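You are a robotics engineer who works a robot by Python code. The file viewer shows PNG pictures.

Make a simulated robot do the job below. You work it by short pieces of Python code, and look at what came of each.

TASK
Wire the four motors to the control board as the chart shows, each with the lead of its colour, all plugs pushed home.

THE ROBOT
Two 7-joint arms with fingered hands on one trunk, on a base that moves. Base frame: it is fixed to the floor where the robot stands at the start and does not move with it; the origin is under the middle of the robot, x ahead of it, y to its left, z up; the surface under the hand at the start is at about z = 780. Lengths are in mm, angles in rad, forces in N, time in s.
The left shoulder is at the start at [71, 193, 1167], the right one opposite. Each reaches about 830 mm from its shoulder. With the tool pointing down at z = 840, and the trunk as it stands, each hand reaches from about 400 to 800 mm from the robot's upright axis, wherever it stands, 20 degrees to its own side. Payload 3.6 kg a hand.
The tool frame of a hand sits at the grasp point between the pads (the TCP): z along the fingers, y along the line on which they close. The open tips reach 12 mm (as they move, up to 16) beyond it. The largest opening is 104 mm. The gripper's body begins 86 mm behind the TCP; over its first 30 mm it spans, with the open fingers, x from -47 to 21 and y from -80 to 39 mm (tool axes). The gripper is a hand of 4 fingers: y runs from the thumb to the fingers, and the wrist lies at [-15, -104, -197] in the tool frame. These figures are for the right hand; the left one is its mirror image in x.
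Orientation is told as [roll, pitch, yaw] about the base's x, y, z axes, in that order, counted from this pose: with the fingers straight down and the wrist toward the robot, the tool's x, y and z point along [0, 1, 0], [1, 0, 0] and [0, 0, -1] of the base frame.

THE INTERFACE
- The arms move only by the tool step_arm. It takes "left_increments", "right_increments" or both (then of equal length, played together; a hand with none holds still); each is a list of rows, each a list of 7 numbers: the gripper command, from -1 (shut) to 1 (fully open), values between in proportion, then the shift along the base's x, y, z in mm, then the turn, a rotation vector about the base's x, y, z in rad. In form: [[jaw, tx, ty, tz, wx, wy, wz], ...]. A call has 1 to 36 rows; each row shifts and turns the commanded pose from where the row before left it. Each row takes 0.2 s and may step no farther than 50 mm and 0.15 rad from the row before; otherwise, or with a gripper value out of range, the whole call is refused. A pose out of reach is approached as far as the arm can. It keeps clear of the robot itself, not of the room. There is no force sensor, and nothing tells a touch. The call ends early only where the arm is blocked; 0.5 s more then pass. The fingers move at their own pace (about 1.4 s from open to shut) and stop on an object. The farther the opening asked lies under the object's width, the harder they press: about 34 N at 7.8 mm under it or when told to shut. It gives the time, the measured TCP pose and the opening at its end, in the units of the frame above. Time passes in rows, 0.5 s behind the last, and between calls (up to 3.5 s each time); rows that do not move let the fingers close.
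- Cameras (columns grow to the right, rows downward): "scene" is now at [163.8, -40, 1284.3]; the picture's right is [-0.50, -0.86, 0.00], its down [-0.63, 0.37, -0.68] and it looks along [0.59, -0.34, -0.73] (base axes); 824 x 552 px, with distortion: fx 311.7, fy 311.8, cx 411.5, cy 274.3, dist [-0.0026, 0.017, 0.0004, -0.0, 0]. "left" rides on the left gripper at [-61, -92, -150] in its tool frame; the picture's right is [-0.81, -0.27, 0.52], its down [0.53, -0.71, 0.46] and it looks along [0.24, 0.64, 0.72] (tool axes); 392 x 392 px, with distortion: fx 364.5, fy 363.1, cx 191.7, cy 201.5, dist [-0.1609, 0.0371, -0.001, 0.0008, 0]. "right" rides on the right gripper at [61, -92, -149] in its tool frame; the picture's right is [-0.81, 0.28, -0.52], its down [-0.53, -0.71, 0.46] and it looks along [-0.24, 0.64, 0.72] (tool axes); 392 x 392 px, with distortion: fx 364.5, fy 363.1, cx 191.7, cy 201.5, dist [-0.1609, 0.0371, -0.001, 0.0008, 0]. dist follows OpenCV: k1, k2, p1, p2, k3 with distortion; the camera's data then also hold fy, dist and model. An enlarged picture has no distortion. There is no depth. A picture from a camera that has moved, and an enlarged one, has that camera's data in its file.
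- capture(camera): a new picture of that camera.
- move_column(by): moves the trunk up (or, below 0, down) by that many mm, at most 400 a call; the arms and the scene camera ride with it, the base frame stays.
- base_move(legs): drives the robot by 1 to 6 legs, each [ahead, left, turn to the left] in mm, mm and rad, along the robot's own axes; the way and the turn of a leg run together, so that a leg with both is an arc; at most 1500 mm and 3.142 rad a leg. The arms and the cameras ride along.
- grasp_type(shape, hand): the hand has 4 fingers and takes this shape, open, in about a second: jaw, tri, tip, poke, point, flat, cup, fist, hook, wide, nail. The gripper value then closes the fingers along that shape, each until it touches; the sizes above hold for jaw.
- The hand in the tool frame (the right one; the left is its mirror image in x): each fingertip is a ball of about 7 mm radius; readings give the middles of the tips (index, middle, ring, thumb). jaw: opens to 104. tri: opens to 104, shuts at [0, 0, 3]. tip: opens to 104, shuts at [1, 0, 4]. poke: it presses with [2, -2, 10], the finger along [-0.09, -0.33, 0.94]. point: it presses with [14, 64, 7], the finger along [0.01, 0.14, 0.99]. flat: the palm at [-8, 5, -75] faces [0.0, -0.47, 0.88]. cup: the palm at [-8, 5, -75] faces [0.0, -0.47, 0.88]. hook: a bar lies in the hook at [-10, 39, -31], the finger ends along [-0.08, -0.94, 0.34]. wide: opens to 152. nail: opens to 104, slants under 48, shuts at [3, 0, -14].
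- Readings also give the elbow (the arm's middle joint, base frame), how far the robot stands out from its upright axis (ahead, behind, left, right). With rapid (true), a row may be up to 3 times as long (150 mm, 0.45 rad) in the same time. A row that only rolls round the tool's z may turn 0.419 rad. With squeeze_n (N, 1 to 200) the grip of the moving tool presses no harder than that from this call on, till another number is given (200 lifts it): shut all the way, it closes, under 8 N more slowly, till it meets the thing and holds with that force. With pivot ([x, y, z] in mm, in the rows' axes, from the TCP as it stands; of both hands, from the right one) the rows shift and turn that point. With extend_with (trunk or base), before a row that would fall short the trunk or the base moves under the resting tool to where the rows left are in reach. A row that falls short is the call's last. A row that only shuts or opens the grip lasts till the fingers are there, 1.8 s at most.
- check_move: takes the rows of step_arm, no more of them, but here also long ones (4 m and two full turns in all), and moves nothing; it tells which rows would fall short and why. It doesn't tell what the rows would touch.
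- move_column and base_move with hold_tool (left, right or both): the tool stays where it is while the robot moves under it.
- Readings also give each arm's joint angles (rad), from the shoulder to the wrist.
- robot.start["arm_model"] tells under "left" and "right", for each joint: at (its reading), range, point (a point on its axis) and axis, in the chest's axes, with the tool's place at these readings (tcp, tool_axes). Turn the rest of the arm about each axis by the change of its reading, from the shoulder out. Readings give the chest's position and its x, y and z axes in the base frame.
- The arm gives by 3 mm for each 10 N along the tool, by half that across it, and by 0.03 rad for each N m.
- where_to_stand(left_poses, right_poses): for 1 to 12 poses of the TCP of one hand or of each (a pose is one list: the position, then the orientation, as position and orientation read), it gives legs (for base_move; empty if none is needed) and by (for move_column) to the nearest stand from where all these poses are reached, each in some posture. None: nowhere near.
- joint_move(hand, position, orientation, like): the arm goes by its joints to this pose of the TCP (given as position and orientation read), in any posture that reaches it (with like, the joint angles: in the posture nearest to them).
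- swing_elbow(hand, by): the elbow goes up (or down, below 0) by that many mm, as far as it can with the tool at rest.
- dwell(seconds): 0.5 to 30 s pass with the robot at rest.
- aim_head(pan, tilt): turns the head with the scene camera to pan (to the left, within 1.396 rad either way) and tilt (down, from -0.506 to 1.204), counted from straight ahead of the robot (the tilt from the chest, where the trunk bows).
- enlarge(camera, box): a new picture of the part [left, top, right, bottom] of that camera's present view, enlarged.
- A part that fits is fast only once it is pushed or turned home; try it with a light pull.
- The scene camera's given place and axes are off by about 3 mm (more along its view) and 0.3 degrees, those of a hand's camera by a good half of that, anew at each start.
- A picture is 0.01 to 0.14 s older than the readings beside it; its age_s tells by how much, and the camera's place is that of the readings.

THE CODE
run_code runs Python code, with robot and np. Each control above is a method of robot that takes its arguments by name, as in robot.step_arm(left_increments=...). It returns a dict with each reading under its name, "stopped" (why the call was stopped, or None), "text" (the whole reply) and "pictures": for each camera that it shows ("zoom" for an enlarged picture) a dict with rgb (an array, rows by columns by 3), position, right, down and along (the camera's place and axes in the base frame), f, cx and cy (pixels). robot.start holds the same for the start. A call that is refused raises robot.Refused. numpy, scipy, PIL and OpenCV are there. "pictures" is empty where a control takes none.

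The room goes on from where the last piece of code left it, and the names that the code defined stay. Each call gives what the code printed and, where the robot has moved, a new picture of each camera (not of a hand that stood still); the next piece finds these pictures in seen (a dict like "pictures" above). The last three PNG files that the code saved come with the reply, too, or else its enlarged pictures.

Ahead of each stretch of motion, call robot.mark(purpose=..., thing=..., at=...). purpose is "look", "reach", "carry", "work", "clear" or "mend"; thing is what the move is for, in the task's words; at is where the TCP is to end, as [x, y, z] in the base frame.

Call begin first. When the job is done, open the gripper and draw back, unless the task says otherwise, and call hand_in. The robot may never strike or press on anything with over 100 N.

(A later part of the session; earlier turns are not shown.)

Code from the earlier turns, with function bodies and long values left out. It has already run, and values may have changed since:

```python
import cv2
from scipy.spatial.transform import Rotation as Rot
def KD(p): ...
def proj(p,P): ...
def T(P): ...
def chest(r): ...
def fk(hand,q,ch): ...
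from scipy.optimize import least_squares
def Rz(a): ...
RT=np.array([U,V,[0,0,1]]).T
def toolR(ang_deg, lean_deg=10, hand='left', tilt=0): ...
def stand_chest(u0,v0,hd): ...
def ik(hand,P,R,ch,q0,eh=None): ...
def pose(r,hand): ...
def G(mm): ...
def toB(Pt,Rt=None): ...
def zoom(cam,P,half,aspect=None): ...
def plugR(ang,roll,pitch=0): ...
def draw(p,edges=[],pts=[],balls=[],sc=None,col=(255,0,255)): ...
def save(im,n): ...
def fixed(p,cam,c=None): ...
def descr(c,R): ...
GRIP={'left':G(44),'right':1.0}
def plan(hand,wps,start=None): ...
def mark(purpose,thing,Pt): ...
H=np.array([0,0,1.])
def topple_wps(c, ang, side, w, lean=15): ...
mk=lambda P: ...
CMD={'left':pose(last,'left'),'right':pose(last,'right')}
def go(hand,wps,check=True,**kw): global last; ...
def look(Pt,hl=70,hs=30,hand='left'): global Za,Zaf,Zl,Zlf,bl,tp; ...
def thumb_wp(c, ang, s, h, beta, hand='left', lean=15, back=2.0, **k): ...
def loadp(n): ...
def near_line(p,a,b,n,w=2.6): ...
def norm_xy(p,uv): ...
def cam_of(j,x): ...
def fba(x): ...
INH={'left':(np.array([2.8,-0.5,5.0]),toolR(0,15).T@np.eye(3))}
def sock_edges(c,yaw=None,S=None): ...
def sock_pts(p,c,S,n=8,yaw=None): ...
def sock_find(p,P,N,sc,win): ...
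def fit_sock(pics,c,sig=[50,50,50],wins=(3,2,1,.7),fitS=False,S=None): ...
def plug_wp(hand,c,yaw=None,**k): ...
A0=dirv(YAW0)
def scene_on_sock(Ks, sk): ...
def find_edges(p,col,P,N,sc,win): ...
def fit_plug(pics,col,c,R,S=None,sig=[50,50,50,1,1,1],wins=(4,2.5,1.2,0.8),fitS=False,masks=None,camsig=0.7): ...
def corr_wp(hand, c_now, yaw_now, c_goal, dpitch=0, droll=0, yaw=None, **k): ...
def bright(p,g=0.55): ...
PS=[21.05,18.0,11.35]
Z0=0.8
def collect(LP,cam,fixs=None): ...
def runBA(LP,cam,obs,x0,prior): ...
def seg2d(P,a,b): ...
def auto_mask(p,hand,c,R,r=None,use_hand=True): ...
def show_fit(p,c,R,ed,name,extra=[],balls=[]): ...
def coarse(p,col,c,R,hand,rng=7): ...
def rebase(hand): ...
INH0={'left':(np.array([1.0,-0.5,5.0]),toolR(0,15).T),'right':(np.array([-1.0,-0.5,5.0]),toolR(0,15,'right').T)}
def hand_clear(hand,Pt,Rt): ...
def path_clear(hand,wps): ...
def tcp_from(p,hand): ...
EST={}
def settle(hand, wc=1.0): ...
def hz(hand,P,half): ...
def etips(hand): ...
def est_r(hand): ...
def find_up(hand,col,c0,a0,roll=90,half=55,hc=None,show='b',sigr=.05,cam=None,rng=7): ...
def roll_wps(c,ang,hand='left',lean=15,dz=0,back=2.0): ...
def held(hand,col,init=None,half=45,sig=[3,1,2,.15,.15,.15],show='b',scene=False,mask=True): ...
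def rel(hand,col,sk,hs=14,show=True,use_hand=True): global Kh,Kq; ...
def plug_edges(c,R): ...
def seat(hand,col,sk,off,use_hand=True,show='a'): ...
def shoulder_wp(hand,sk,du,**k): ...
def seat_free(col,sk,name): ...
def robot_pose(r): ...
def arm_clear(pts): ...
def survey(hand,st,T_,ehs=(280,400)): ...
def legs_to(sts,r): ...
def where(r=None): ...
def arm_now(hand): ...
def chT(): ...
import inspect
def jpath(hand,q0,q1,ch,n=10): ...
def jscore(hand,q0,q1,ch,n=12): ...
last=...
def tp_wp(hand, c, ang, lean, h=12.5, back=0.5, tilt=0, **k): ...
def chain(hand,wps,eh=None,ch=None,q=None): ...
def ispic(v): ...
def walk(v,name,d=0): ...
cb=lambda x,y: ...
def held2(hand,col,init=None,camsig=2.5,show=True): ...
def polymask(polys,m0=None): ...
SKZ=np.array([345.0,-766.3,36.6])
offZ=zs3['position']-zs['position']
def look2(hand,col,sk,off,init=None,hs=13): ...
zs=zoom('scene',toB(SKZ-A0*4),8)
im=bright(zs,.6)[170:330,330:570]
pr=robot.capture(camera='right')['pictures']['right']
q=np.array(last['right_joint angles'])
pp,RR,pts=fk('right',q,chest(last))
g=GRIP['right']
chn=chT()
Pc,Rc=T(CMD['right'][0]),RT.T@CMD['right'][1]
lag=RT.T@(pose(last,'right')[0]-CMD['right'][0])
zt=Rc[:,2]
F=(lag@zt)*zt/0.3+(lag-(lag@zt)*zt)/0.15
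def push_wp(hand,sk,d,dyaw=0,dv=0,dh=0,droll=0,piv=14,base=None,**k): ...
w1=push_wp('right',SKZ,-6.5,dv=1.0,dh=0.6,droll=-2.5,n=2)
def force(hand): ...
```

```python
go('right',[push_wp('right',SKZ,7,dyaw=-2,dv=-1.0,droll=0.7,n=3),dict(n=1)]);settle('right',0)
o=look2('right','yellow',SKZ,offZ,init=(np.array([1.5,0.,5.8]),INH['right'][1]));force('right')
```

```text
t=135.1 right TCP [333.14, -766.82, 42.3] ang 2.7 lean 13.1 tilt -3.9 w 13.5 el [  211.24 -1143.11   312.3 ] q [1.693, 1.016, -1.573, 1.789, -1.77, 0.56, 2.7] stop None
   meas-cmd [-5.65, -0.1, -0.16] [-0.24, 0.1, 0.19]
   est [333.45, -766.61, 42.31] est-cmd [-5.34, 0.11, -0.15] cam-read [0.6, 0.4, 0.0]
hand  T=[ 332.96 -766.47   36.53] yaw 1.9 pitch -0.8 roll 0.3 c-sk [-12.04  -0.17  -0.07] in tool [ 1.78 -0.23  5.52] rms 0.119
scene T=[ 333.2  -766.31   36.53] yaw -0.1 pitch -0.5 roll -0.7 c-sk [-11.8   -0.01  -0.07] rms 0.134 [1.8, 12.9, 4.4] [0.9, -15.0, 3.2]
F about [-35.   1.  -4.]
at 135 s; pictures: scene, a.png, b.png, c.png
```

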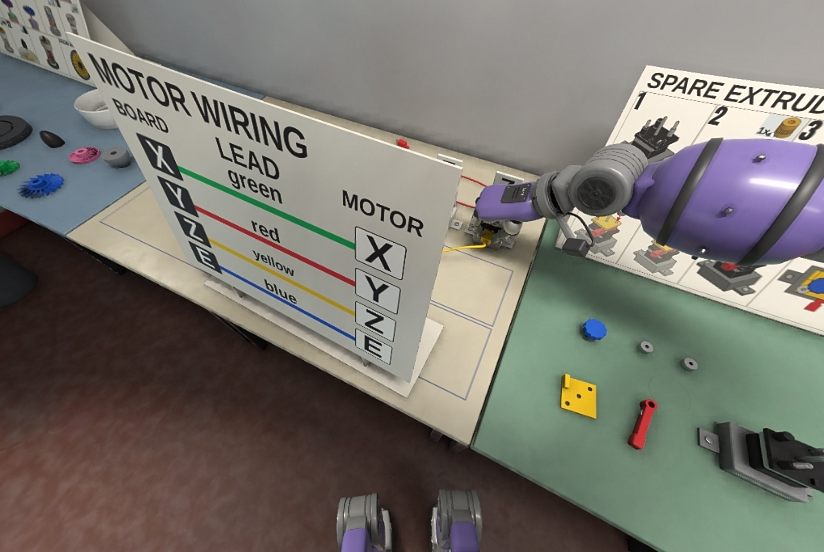

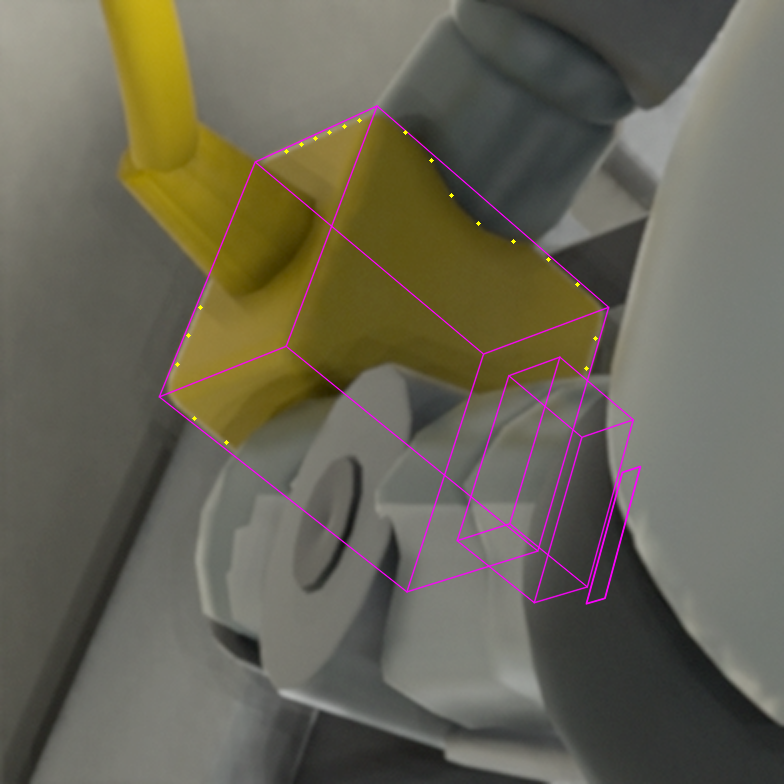

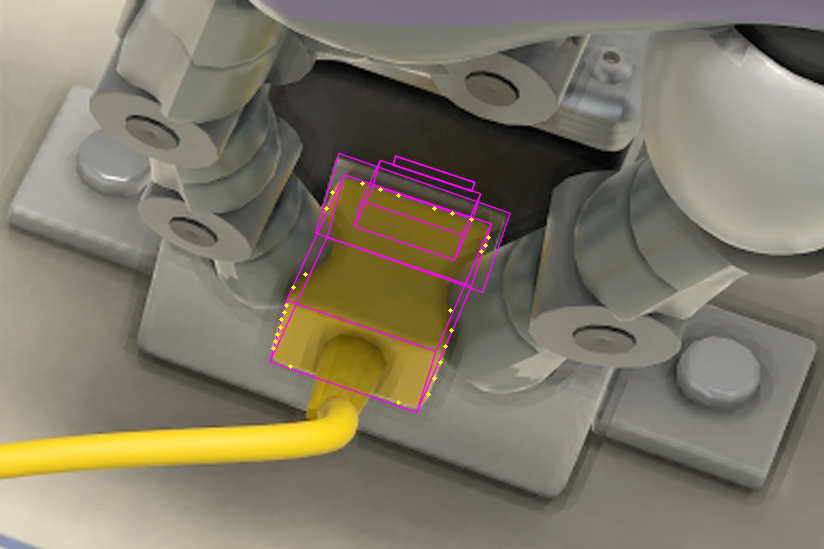

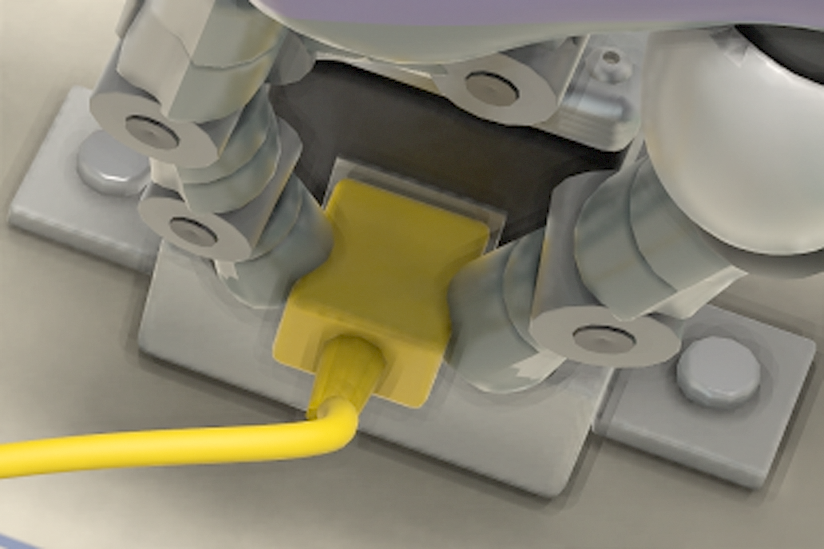

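```python
go('right',[push_wp('right',SKZ,-9.5,dyaw=-2.5,n=3),dict(n=1)]);settle('right',0)
o=look2('right','yellow',SKZ,offZ,init=(np.array([0.5,0.,5.8]),INH['right'][1]));force('right')
```

```text
t=136.5 right TCP [328.38, -767.61, 40.3] ang -0.1 lean 13.4 tilt -4.2 w 13.2 el [  212.28 -1148.44   312.5 ] q [1.676, 1.03, -1.564, 1.834, -1.897, 0.559, 2.848] stop None
   meas-cmd [-0.87, -0.64, -2.16] [0.06, -0.17, 0.04]
   est [328.86, -767.7, 40.77] est-cmd [-0.4, -0.73, -1.69] cam-read [1.0, -0.2, 0.9]
hand  T=[ 331.52 -767.02   35.33] yaw 3.6 pitch -1.7 roll -2.1 c-sk [-13.48  -0.72  -1.27] in tool [-1.33  0.24  5.94] rms 0.119
scene T=[ 334.03 -766.92   35.33] yaw 1.4 pitch -1.8 roll -2.8 c-sk [-10.97  -0.62  -1.27] rms 0.141 [1.1, 13.1, 4.0] [-2.3, -14.0, 1.3]
F about [-4. -5. -6.]
at 136 s; pictures: scene, right, a.png, b.png, c.png
```

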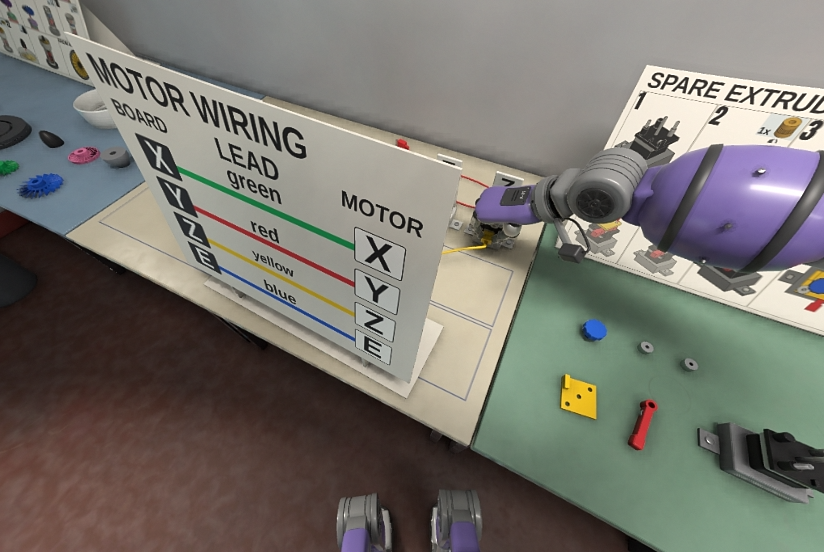

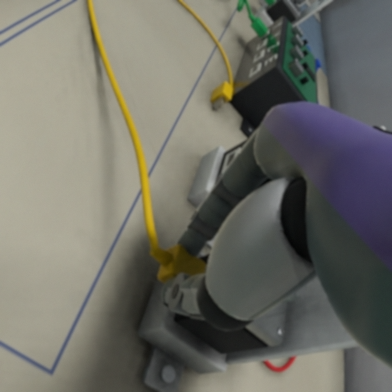

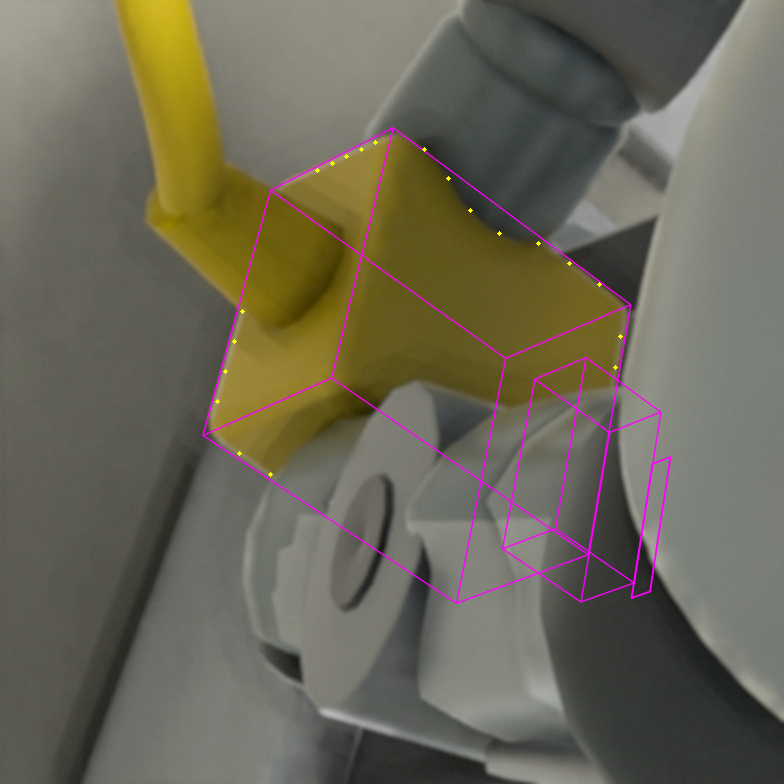

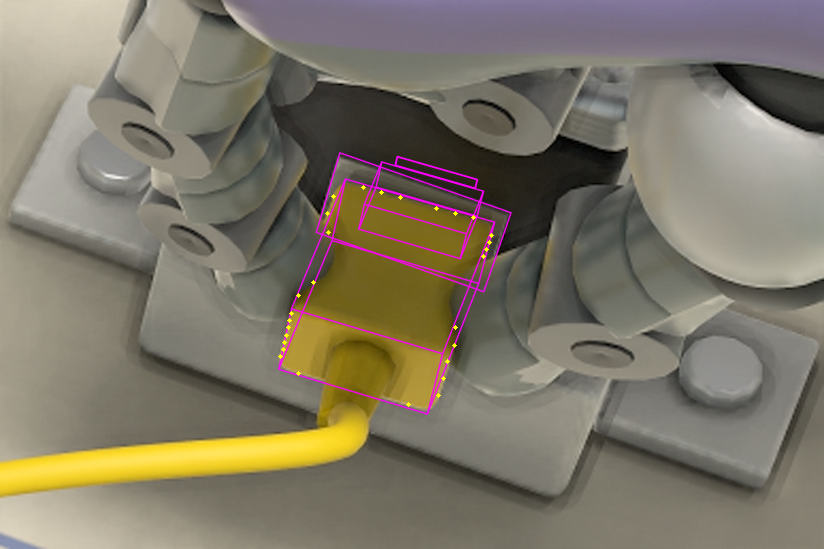

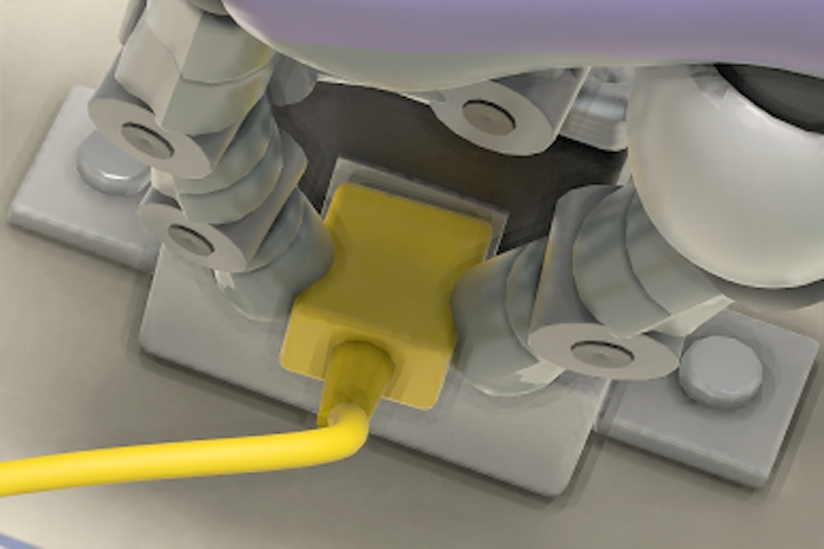

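```python
z=hz('right',toB([333,-541,8]),33);save(bright(z,.7),'a')
for rl in (90,60,30,0,120,150):
    c=toB([333,-541,Z0+9*abs(np.sin(np.radians(rl)))+5.7*abs(np.cos(np.radians(rl)))]);Rq=RT@plugR(-86,rl);c=coarse(z,'yellow',c,Rq,'right',12)
    c,Rq,S,inf=fit_plug([z],'yellow',c,Rq,sig=[20,20,.01,.2,.2,.3],wins=(2,1.2,.7));print(rl,descr(c,Rq),inf['n'],'%.3f'%inf['rms'])
```

```text
90 T=[ 334.17 -531.37    9.8 ] yaw -81.8 pitch 8.7 roll 96.3 22 0.217
60 T=[ 331.39 -539.15   11.44] yaw -89.0 pitch 14.3 roll 76.8 22 0.229
30 T=[ 331.9  -538.85   10.24] yaw -87.3 pitch 19.1 roll 32.7 24 0.194
0 T=[ 335.76 -526.33    6.5 ] yaw -104.3 pitch -7.8 roll 0.6 24 0.148
120 T=[ 333.59 -528.86   11.44] yaw -78.3 pitch -5.0 roll 118.7 15 0.216
150 T=[ 332.94 -525.93   10.24] yaw -85.5 pitch 2.3 roll 146.5 12 0.178
at 136 s; pictures: a.png
```

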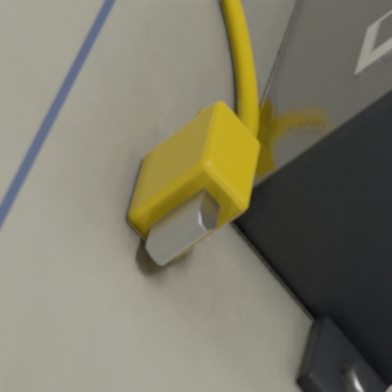

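```python
def fit_corners(z,corn,c0,a0,rl0,show='a',table=True):
    k=np.array(PS)/2-0.3;vs=np.array([[i,j,l] for i in(-1,1) for j in(-1,1) for l in(-1,1)])*k
    def un(x): return toB(x[:3]),RT@plugR(x[3],x[4],x[5])
    def f(x):
        c,R=un(x);e=[]
        for s,uv in corn: e+=list(proj(z,c+R@(np.array(s)*k))[0]-uv)
        low=(c+vs@R.T)[:,2].min()-780-Z0-.3
        return np.array(e+[low*(10 if table else .1)])
    s=least_squares(f,np.array(list(c0)+[a0,rl0,0.]));c,R=un(s.x);print(descr(c,R),'rms px %.1f'%np.sqrt(np.mean(s.fun**2)))
    if show: save(draw(dict(z,rgb=bright(z,.7)),plug_edges(c,R)),show)
    return c,R
cF3,RF3=fit_corners(z,[((1,-1,-1),(127,216)),((1,1,-1),(203,163)),((1,1,1),(248,208)),((-1,1,-1),(217,100)),((-1,1,1),(262,147)),((-1,-1,-1),(143,159))],[333,-535,9],-86,90,show=None)
cF3,RF3=fit_corners(z,[((1,-1,1),(127,216)),((1,1,1),(203,163)),((1,1,-1),(248,208)),((-1,1,1),(217,100)),((-1,1,-1),(262,147)),((-1,-1,1),(143,159))],[333,-535,9],-86,90)
```

```text
T=[ 327.37 -540.46   10.75] yaw -68.3 pitch 5.8 roll 32.2 rms px 29.6
T=[ 330.9  -544.09    9.97] yaw -86.1 pitch -0.6 roll 90.3 rms px 1.8
at 136 s; pictures: a.png
```

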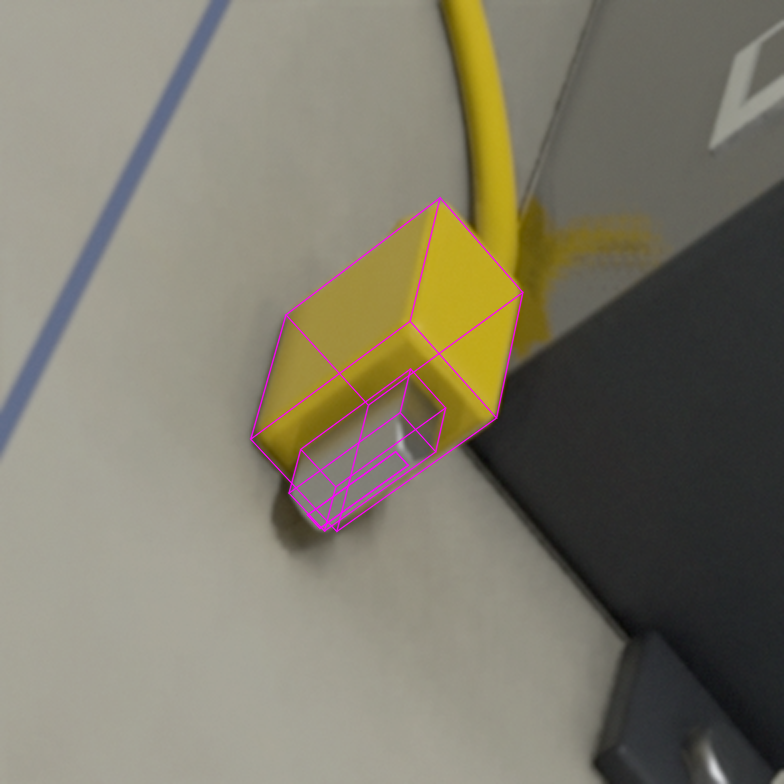

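```python
stB=(-115,-250,-20);chB=stand_chest(*stB)
qL=np.array([2.0,0.6,-2.0,1.7,1.5,-1.0,0.5])
for cz,az in [((275,-510,0),-70),((275,-510,0),-45)]:
    cz=np.array(cz,float);print('left',cz,az)
    L=[thumb_wp(cz,az,3.3,47,25,'left')]+roll_wps(cz,az,'left')[1::4]
    INH['left']=INH0['left'];sk=np.array([347.6,-451.3,37.2]);L+=[plug_wp('left',sk-A0*26),plug_wp('left',sk-A0*5)]
    chain('left',L,eh=350,ch=chB,q=qL)
print('right')
cF=np.array([333.5,-540,0])
L=[tp_wp('right',cF,-86,-15,h=60),tp_wp('right',cF,-86,-15),tp_wp('right',[305,-530,0],-55,-15,h=35),tp_wp('right',[272,-510,0],-20,-15)]
chain('right',L,eh=300,q=np.array([1.6,0.25,-1.5,1.4,0.44,-1.2,1.9]))
chain('right',L,eh=300)
```

```text
left [ 275. -510.    0.] -70
[ 262. -512.   43.] e 0.0 [ 1.97  0.08 -1.86  1.56  1.54 -0.97 -1.1 ] el [ 310. -201.  350.] wr [ 261. -473.  263.] arm 152 wrist 92
[ 262. -512.   19.] e 0.0 [ 1.98  0.05 -1.95  1.52  1.57 -0.88 -1.12] el [ 306. -210.  350.] wr [ 261. -473.  239.] arm 158 wrist 98
[ 278. -506.   16.] e 0.0 [ 1.98  0.1  -1.96  1.47  1.71 -0.84 -1.27] el [ 311. -197.  350.] wr [ 292. -462.  235.] arm 178 palm 128
[ 282. -504.    6.] e 0.0 [ 1.99  0.1  -2.13  1.23  2.55 -0.79 -1.97] el [ 313. -193.  350.] wr [ 368. -434.  200.] arm 196 palm 167
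[ 319. -452.   42.] e 0.0 [ 1.97  0.46 -1.97  1.9   0.73 -0.68  0.56] el [329. -85. 350.] wr [ 284. -347.  236.] arm 175 cam 102
[ 340. -452.   42.] e 0.0 [ 1.97  0.47 -1.96  1.83  0.81 -0.64  0.46] el [329. -82. 350.] wr [ 305. -347.  236.] arm 195 cam 122
left [ 275. -510.    0.] -45
[ 264. -517.   43.] e 0.0 [ 1.97  0.05 -1.86  1.56  1.37 -0.98 -0.56] el [ 305. -213.  350.] wr [ 247. -482.  263.] arm 139 wrist 79
[ 264. -517.   19.] e 0.0 [ 1.98  0.01 -1.95  1.52  1.39 -0.89 -0.55] el [ 302. -221.  350.] wr [ 247. -482.  239.] arm 145 wrist 85
[ 276. -505.   16.] e 0.0 [ 1.98  0.1  -1.96  1.55  1.44 -0.81 -0.62] el [ 311. -197.  350.] wr [ 270. -459.  235.] arm 167 wrist 107
[ 279. -502.    6.] e 0.0 [ 1.99  0.23 -2.09  1.52  2.07 -0.43 -1.21] el [ 323. -154.  350.] wr [ 327. -402.  200.] arm 212 palm 155
[ 319. -452.   42.] e 0.0 [ 1.97  0.46 -1.97  1.9   0.73 -0.68  0.56] el [329. -85. 350.] wr [ 284. -347.  236.] arm 175 cam 102
[ 340. -452.   42.] e 0.0 [ 1.97  0.47 -1.96  1.83  0.81 -0.64  0.46] el [329. -82. 350.] wr [ 305. -347.  236.] arm 195 cam 122
right
[ 334. -540.   63.] e 0.0 [ 1.8   0.21 -1.61  1.31  0.65 -1.23  1.81] el [ 220. -898.  300.] wr [ 234. -613.  250.] arm 130 wrist 77
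[ 334. -540.   16.] e 0.0 [ 1.82  0.16 -1.8   1.22  0.69 -1.09  1.93] el [ 215. -885.  300.] wr [ 234. -613.  202.] arm 131 wrist 89
[ 305. -530.   38.] e 0.0 [ 1.81  0.29 -1.69  1.33  0.83 -0.82  1.32] el [ 228. -922.  300.] wr [ 257. -644.  225.] arm 152 cam 103
[ 272. -510.   16.] e 0.0 [ 1.82  0.19 -1.77  1.02  1.69 -0.56  0.1 ] el [ 217. -891.  300.] wr [ 298. -631.  202.] arm 157 cam 114
[ 334. -540.   63.] e 0.0 [ 1.8   0.21 -1.61  1.31  0.65 -1.23  1.81] el [ 220. -898.  300.] wr [ 234. -613.  250.] arm 130 wrist 77
[ 334. -540.   16.] e 0.0 [ 1.82  0.16 -1.8   1.22  0.69 -1.09  1.93] el [ 215. -885.  300.] wr [ 234. -613.  202.] arm 131 wrist 89
[ 305. -530.   38.] e 0.0 [ 1.81  0.29 -1.69  1.33  0.83 -0.82  1.32] el [ 228. -922.  300.] wr [ 257. -644.  225.] arm 152 cam 103
[ 272. -510.   16.] e 0.0 [ 1.82  0.19 -1.77  1.02  1.69 -0.56  0.1 ] el [ 217. -891.  300.] wr [ 298. -631.  202.] arm 157 cam 114
at 136 s; pictures: none, as the robot has not moved
```

```python
mark('clear','yellow lead plug in motor Z',[305,-760,95])
Rn=RT.T@CMD['right'][1]
wps=[dict(d=A0*3,g=G(25),n=2),dict(n=1),dict(d=[-8,0,25],n=1),dict(p=[305,-735,95],R=toolR(-5,-5,'right'))]
rest=[tp_wp('right',[315,-640,0],-45,-15,h=95),tp_wp('right',[328,-560,0],-86,-15,h=62)]
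path_clear('right',wps+rest)
print(robot.check_move(right_increments=plan('right',wps+rest,CMD['right']))['text'])
go('right',wps);arm_now('right');settle('right')
zs=fixed(zoom('scene',toB(SKZ-A0*10),14),'scene');save(bright(zs,.6),'a')
```

```text
rows 19 least room to chart ('wrist', np.float64(71.86137833312858)) row 18
right hand would fall short: row 13, 14, 15, 16, 17, 18, 19 (row 13: joint 5, 7 at its end (1 is at the shoulder); short by 9.0 mm and 0.07 rad; another posture of the arm reaches the last pose; with extend_with the robot looks for a place from which the rows are in reach)
right fingertips at the last pose, as now bent (base frame): [[673.0, -473.0, 841.0], [657.0, -499.0, 899.0], [655.0, -516.0, 901.0], [645.0, -476.0, 842.0]]
t=138.2 right TCP [304.64, -733.95, 93.6] ang -5.0 lean -4.9 tilt 0.2 w 26.8 el [  228.43 -1111.89   323.9 ] q [1.782, 0.913, -1.475, 1.74, -1.55, 0.853, 2.92] stop None
   meas-cmd [-0.36, 1.05, -1.4] [-0.23, -0.05, 0.04]
arm: shoulder [  -61.18 -1007.9    383.17] elbow [  228.95 -1111.2    325.38] wrist [ 326.05 -840.73  290.85] centreline room 239
   est [304.44, -734.35, 94.69] est-cmd [-0.56, 0.65, -0.31] cam-read [-1.0, -0.2, 1.9]
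at 138 s; pictures: scene, right, a.png
```

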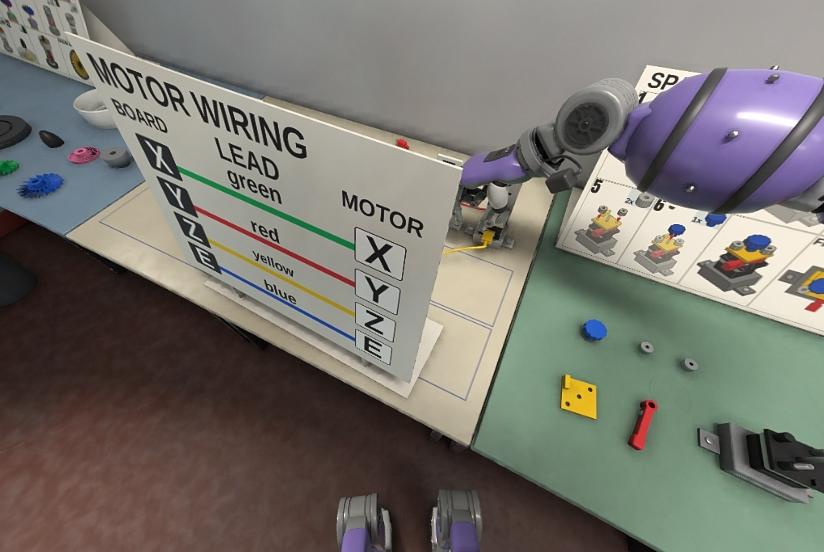

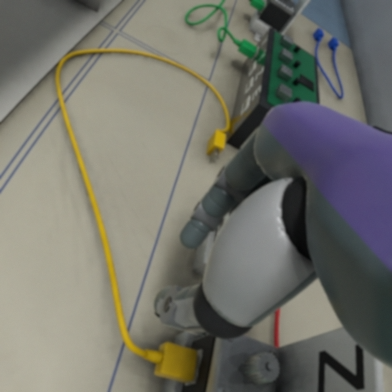

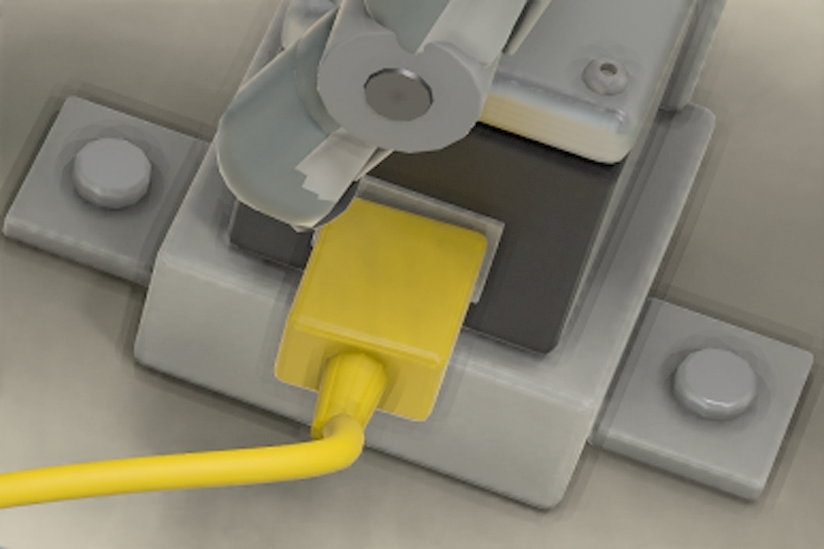

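```python
ch=chT();q0=np.array(last['right_joint angles'])
for P,a,ln,eh in [((310,-640,110),-86,-15,330),((310,-680,130),-70,-15,330)]:
    q,e,pts=ik('right',np.array(P,float),toolR(a,ln,'right'),ch,np.array([1.8,.5,-1.6,1.6,.65,-1.2,1.8]),eh)
    print(P,q,e);jpath('right',q0,q,ch)
```

```text
(310, -640, 110) [ 1.88  0.55 -1.62  1.84  0.69 -1.39  1.92] 0.0003050922413438274
0.0 [ 303. -735.   95.] el [  229. -1111.   325.] wr [ 326. -841.  291.] dev 0 arm 239 cam 142
0.1 [ 274. -673.  133.] el [  233. -1100.   325.] wr [ 317. -825.  291.] dev 43 arm 225 cam 120
0.2 [ 259. -624.  177.] el [  236. -1089.   325.] wr [ 307. -811.  291.] dev 86 arm 212 cam 101
0.3 [ 260. -587.  220.] el [  239. -1078.   324.] wr [ 296. -796.  292.] dev 132 arm 198 cam 88
0.4 [ 276. -563.  252.] el [  241. -1067.   325.] wr [ 285. -783.  292.] dev 165 arm 185 cam 81
0.5 [ 301. -549.  266.] el [  243. -1055.   325.] wr [ 274. -769.  293.] dev 181 arm 172 cam 78
0.6 [ 327. -545.  259.] el [  245. -1044.   326.] wr [ 262. -757.  293.] dev 177 arm 159 cam 79
0.7 [ 346. -552.  233.] el [  246. -1032.   326.] wr [ 250. -745.  294.] dev 155 arm 147 cam 83
0.8 [ 351. -570.  193.] el [  247. -1021.   327.] wr [ 237. -733.  295.] dev 116 arm 134 wrist 74
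0.9 [ 339. -599.  149.] el [  247. -1009.   329.] wr [ 224. -723.  296.] dev 63 arm 120 wrist 61
1.0 [ 310. -640.  110.] el [ 247. -998.  330.] wr [ 210. -713.  297.] dev 0 arm 107 wrist 47
(310, -680, 130) [ 1.84  0.77 -1.51  1.97  0.77 -1.21  1.56] 0.0003926623771469647
0.0 [ 303. -735.   95.] el [  229. -1111.   325.] wr [ 326. -841.  291.] dev 0 arm 239 cam 142
0.1 [ 275. -682.  133.] el [  231. -1107.   326.] wr [ 318. -833.  293.] dev 35 arm 228 cam 124
0.2 [ 261. -641.  179.] el [  232. -1102.   326.] wr [ 309. -825.  296.] dev 79 arm 217 cam 107
0.3 [ 263. -611.  222.] el [  234. -1098.   326.] wr [ 300. -818.  298.] dev 125 arm 206 cam 94
0.4 [ 279. -592.  256.] el [  235. -1093.   327.] wr [ 291. -811.  301.] dev 157 arm 195 cam 85
0.5 [ 304. -584.  273.] el [  236. -1089.   327.] wr [ 282. -804.  304.] dev 173 arm 184 cam 82
0.6 [ 330. -585.  270.] el [  238. -1085.   328.] wr [ 273. -798.  306.] dev 170 arm 173 cam 83
0.7 [ 349. -595.  248.] el [  239. -1080.   328.] wr [ 263. -792.  309.] dev 150 arm 162 cam 87
0.8 [ 354. -614.  211.] el [  240. -1075.   329.] wr [ 254. -787.  311.] dev 114 arm 151 cam 90
0.9 [ 341. -642.  169.] el [  241. -1071.   329.] wr [ 244. -782.  314.] dev 62 arm 140 wrist 80
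1.0 [ 310. -680.  130.] el [  242. -1066.   330.] wr [ 234. -777.  317.] dev 0 arm 129 wrist 70
at 138 s; pictures: none, as the robot has not moved
```

```python
def arc_wps(hand,q0,q1,ch,Pend,Rend,n=10,g=None):
    P0,R0_=T(CMD[hand][0]),RT.T@CMD[hand][1];pa,Ra,_=fk(hand,q0,ch);pb,Rb,_=fk(hand,q1,ch);out=[]
    for s in np.linspace(0,1,n+1)[1:]:
        p_,R_,_=fk(hand,q0+(q1-q0)*s,ch);out.append(dict(p=p_+(1-s)*(P0-pa)+s*(Pend-pb),R=R_,step=48,astep=.148))
    out[-1]['R']=Rend
    if g is not None: out[-1]['g']=g
    return out
Pe=np.array([322,-605,95.]);Re=toolR(-86,-15,'right')
q1,e,pts=ik('right',Pe,Re,ch,np.array([1.8,.5,-1.6,1.6,.65,-1.2,1.8]),320)
wps=arc_wps('right',q0,q1,ch,Pe,Re,n=8,g=G(25));path_clear('right',wps)
rest=[tp_wp('right',cF,-86,-15,h=55),tp_wp('right',cF,-86,-15)]
print(robot.check_move(right_increments=plan('right',wps+rest,CMD['right']))['text'])
```

```text
rows 20 least room to chart ('wrist', np.float64(60.83923696102967)) row 19
every row is in reach
right fingertips at the last pose, as now bent (base frame): [[687.0, -456.0, 792.0], [663.0, -476.0, 840.0], [659.0, -495.0, 843.0], [646.0, -455.0, 793.0]]
at 138 s; pictures: scene
```

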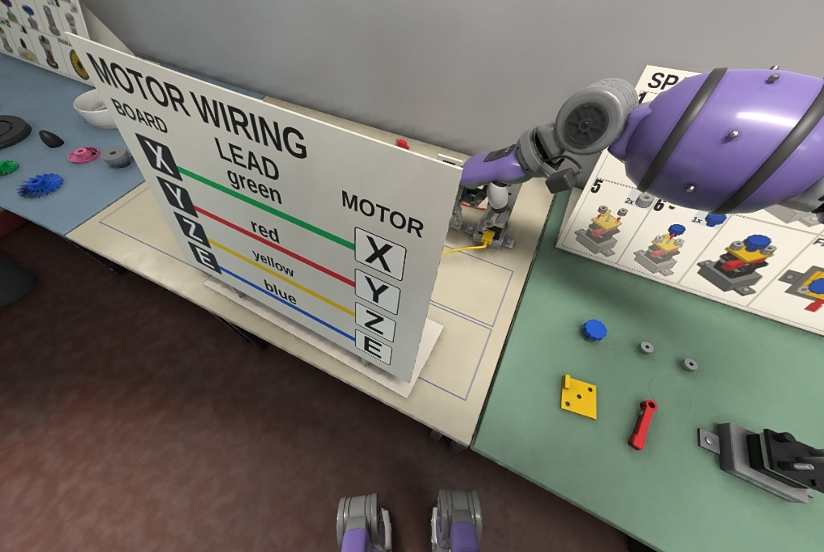

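```python
mark('reach','yellow lead, second plug',cF+16*H)
go('right',wps);arm_now('right');settle('right')
cF,aF=find_up('right','yellow',cF,-86,half=35,rng=10,show='a')
```

```text
t=142.6 right TCP [320.73, -606.6, 95.9] ang -86.1 lean -15.0 tilt -0.1 w 26.8 el [ 240.54 -935.    419.2 ] q [2.227, 0.337, -2.114, 1.674, 0.892, -1.068, 2.182] stop None
   meas-cmd [-1.27, -1.6, 0.9] [0.02, -0.06, -0.15]
arm: shoulder [  -60.19 -1008.52   384.18] elbow [ 242.57 -934.82  417.34] wrist [ 222.32 -679.5   282.5 ] centreline room 120
   est [321.55, -606.04, 95.72] est-cmd [-0.45, -1.04, 0.72] cam-read [1.2, 0.1, 0.4]
plug right T=[ 335.36 -540.13    9.8 ] yaw -85.9 pitch -1.4 roll 88.5 33 0.152 [0.06 0.08]
at 143 s; pictures: scene, right, a.png
```

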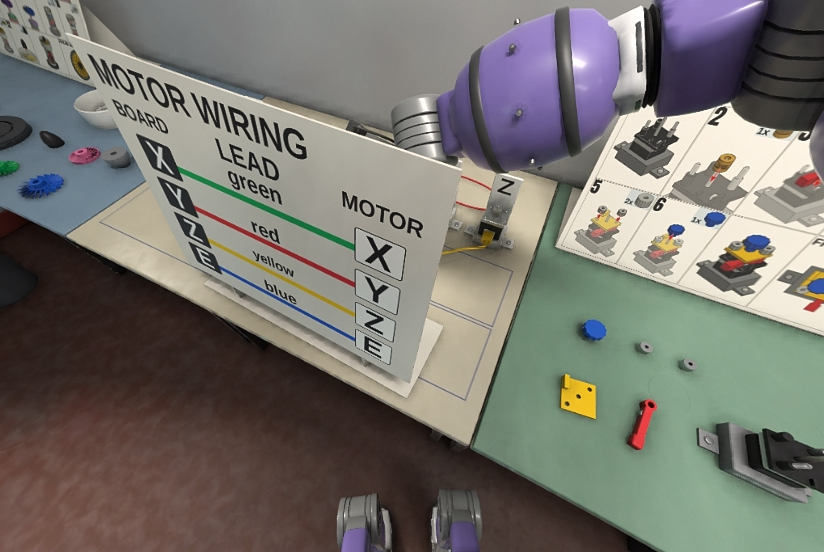

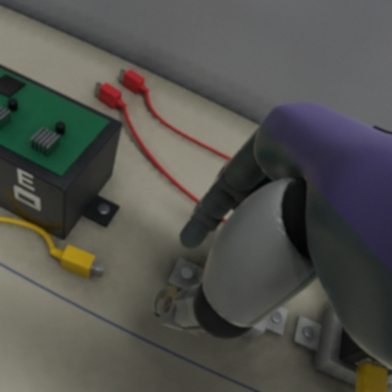

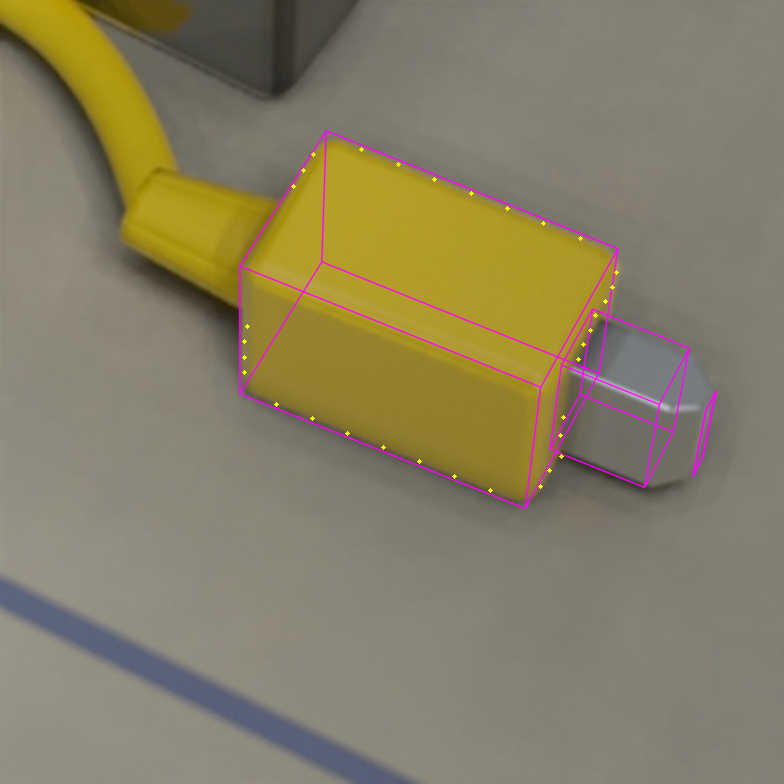

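```python
cF=np.array([334.7,-540.2,0]);w=tp_wp('right',cF,-86,-15,back=0)
wps=[dict(w,p=w['p']+[-1,-14,48]),dict(w,p=w['p']+[0,-2,14],n=1),dict(w,n=2),dict(n=1)]
path_clear('right',wps)
go('right',wps);settle('right');c_,a_=find_up('right','yellow',cF,-86,half=55,rng=3,show='a');print(T(etips('right'))[[0,3]])
```

```text
rows 6 least room to chart ('wrist', np.float64(68.67295606340608)) row 0
t=144.2 right TCP [333.98, -539.78, 14.2] ang -86.1 lean -14.9 tilt -0.0 w 26.8 el [ 213.59 -866.08  333.5 ] q [1.958, 0.113, -2.033, 1.215, 0.834, -0.981, 2.053] stop None
   meas-cmd [-0.78, 1.27, -1.49] [-0.1, -0.01, -0.15]
   est [335.03, -540.39, 15.21] est-cmd [0.27, 0.66, -0.48] cam-read [2.4, -0.5, 1.5]
plug right T=[ 335.3  -540.03    9.8 ] yaw -86.2 pitch -0.3 roll 87.2 18 0.117 [0.1  0.12]
[[ 354.86 -537.25   11.25]
 [ 313.76 -541.52   12.48]]
at 144 s; pictures: scene, right, a.png
```

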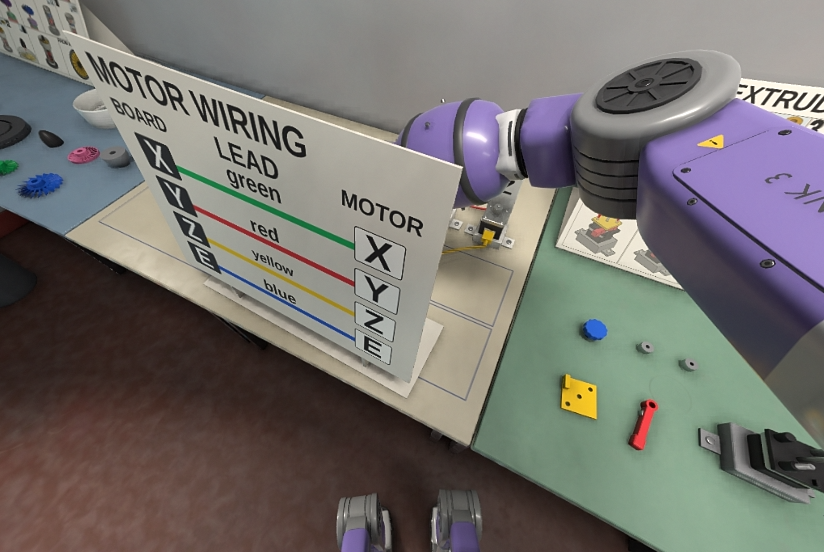

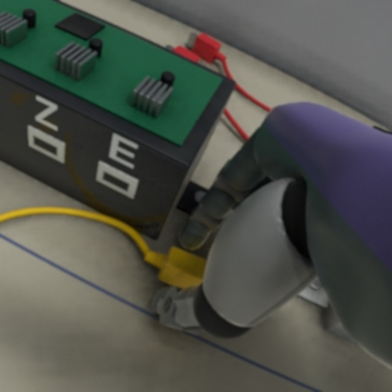

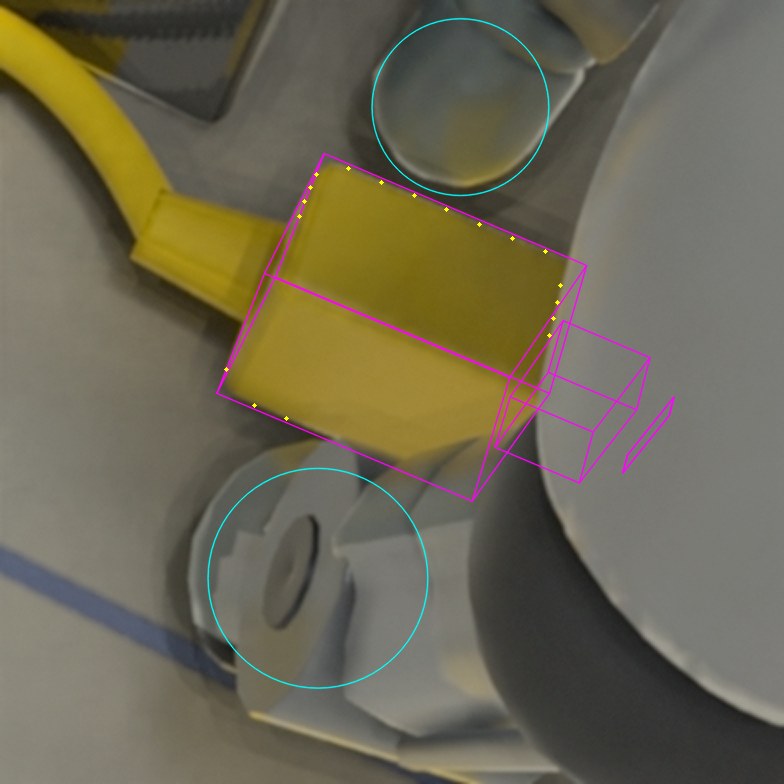

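```python
cz=np.array([281,-515,0.]);az=-35
mark('carry','yellow lead, second plug',cz+16*H)
wps=[dict(g=G(7),n=2),dict(n=2),dict(d=[-3,-1,9],n=1),tp_wp('right',[305,-530,0],-62,-15,h=27,back=0),tp_wp('right',cz,az,-15,h=20,back=0),tp_wp('right',cz,az,-15,h=12.3,back=0,n=2),dict(n=1)]
path_clear('right',wps)
go('right',wps,squeeze_n=15);arm_now('right');settle('right')
save(bright(hz('right',EST['right'][0],60),.7),'a')
```

```text
rows 16 least room to chart ('wrist', np.float64(84.75040257841141)) row 4
t=148.2 right TCP [280.99, -515.25, 14.3] ang -35.0 lean -14.7 tilt 0.2 w 10.3 el [ 223.6  -891.34  333.9 ] q [1.937, 0.192, -2.011, 1.171, 1.328, -0.438, 0.85] stop None
   meas-cmd [-0.71, 0.24, -1.19] [-0.3, -0.13, 0.02]
arm: shoulder [  -61.95 -1007.75   385.48] elbow [ 224.01 -890.87  332.95] wrist [ 273.88 -637.43  202.33] centreline room 150
   est [281.26, -515.56, 14.94] est-cmd [-0.44, -0.07, -0.55] cam-read [0.1, -0.7, 0.7]
at 148 s; pictures: scene, right, a.png
```

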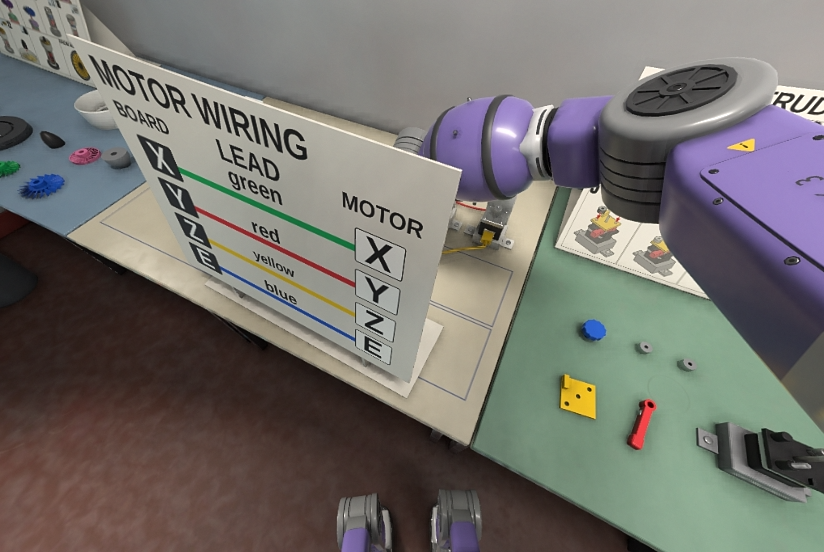

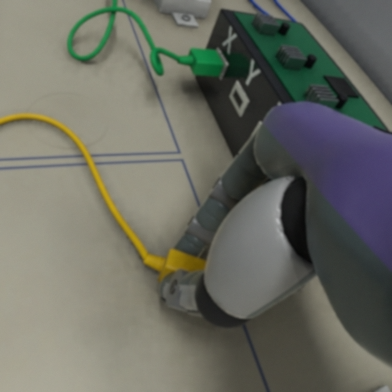

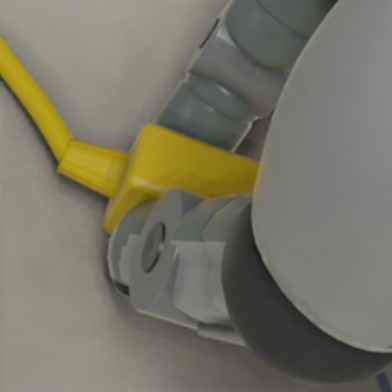

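```python
mark('clear','yellow lead, second plug',[285,-600,110])
wps=[dict(g=G(24),n=2),dict(n=1),dict(d=[0,-2,25],n=1),dict(p=[292,-590,95],R=toolR(-45,-12,'right'))]
go('right',wps);settle('right')
z=hz('right',toB(cz+9*H),45);save(bright(z,.7),'a')
cF,aF=find_up('right','yellow',cz+[-2,-3,0],-60,half=40,rng=10,show='b')
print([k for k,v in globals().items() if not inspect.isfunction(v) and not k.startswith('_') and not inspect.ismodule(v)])
```

```text
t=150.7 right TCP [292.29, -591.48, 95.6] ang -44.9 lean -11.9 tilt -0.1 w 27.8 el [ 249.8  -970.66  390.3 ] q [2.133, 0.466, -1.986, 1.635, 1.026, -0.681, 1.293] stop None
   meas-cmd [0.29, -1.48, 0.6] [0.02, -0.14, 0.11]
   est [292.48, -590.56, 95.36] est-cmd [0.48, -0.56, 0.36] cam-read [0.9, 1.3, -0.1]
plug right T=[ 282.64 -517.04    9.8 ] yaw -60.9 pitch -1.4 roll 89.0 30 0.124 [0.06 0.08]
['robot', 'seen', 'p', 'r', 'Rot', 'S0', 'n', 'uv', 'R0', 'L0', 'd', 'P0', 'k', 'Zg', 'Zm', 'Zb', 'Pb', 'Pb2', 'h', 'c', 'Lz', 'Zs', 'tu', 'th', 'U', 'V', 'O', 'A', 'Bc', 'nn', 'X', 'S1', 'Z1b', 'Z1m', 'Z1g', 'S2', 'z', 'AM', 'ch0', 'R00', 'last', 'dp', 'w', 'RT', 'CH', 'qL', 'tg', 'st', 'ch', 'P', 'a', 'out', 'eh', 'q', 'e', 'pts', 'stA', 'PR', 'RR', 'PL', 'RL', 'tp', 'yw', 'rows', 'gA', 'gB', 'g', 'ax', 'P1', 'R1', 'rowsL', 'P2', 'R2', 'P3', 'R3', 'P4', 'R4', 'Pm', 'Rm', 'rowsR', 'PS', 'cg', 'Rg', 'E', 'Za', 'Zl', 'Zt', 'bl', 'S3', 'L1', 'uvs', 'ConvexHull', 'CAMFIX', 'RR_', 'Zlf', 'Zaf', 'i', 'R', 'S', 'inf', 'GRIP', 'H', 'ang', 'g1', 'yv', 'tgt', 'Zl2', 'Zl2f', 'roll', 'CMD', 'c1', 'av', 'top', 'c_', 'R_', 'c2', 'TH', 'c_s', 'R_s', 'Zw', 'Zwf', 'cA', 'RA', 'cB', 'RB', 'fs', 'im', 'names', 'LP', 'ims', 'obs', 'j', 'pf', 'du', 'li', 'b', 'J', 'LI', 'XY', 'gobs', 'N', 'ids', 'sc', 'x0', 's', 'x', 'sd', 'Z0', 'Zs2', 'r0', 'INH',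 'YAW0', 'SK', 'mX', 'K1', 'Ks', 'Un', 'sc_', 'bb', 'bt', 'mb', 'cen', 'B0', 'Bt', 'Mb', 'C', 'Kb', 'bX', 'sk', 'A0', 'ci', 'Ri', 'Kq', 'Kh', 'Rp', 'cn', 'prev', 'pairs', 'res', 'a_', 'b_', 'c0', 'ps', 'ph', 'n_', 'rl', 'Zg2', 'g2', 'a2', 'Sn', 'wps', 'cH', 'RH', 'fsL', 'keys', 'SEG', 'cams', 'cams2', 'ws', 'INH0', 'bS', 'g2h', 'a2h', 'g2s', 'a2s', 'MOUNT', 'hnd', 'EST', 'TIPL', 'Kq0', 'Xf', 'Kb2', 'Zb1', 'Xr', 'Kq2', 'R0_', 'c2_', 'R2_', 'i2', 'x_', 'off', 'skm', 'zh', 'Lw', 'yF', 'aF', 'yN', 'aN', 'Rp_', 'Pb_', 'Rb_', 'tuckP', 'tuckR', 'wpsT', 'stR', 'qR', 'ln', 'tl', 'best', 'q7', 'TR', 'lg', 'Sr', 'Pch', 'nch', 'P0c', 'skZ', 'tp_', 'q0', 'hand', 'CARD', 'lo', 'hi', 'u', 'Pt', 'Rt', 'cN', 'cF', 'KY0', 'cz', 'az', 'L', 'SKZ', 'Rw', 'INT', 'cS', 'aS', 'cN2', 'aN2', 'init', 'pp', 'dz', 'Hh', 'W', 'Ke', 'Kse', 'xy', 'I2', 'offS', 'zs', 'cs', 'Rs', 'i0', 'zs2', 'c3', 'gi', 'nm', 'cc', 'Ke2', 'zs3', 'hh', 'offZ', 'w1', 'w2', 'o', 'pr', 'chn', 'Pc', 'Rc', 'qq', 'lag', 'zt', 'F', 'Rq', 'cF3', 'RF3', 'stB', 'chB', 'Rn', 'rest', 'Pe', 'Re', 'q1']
at 151 s; pictures: scene, right, a.png, b.png
```

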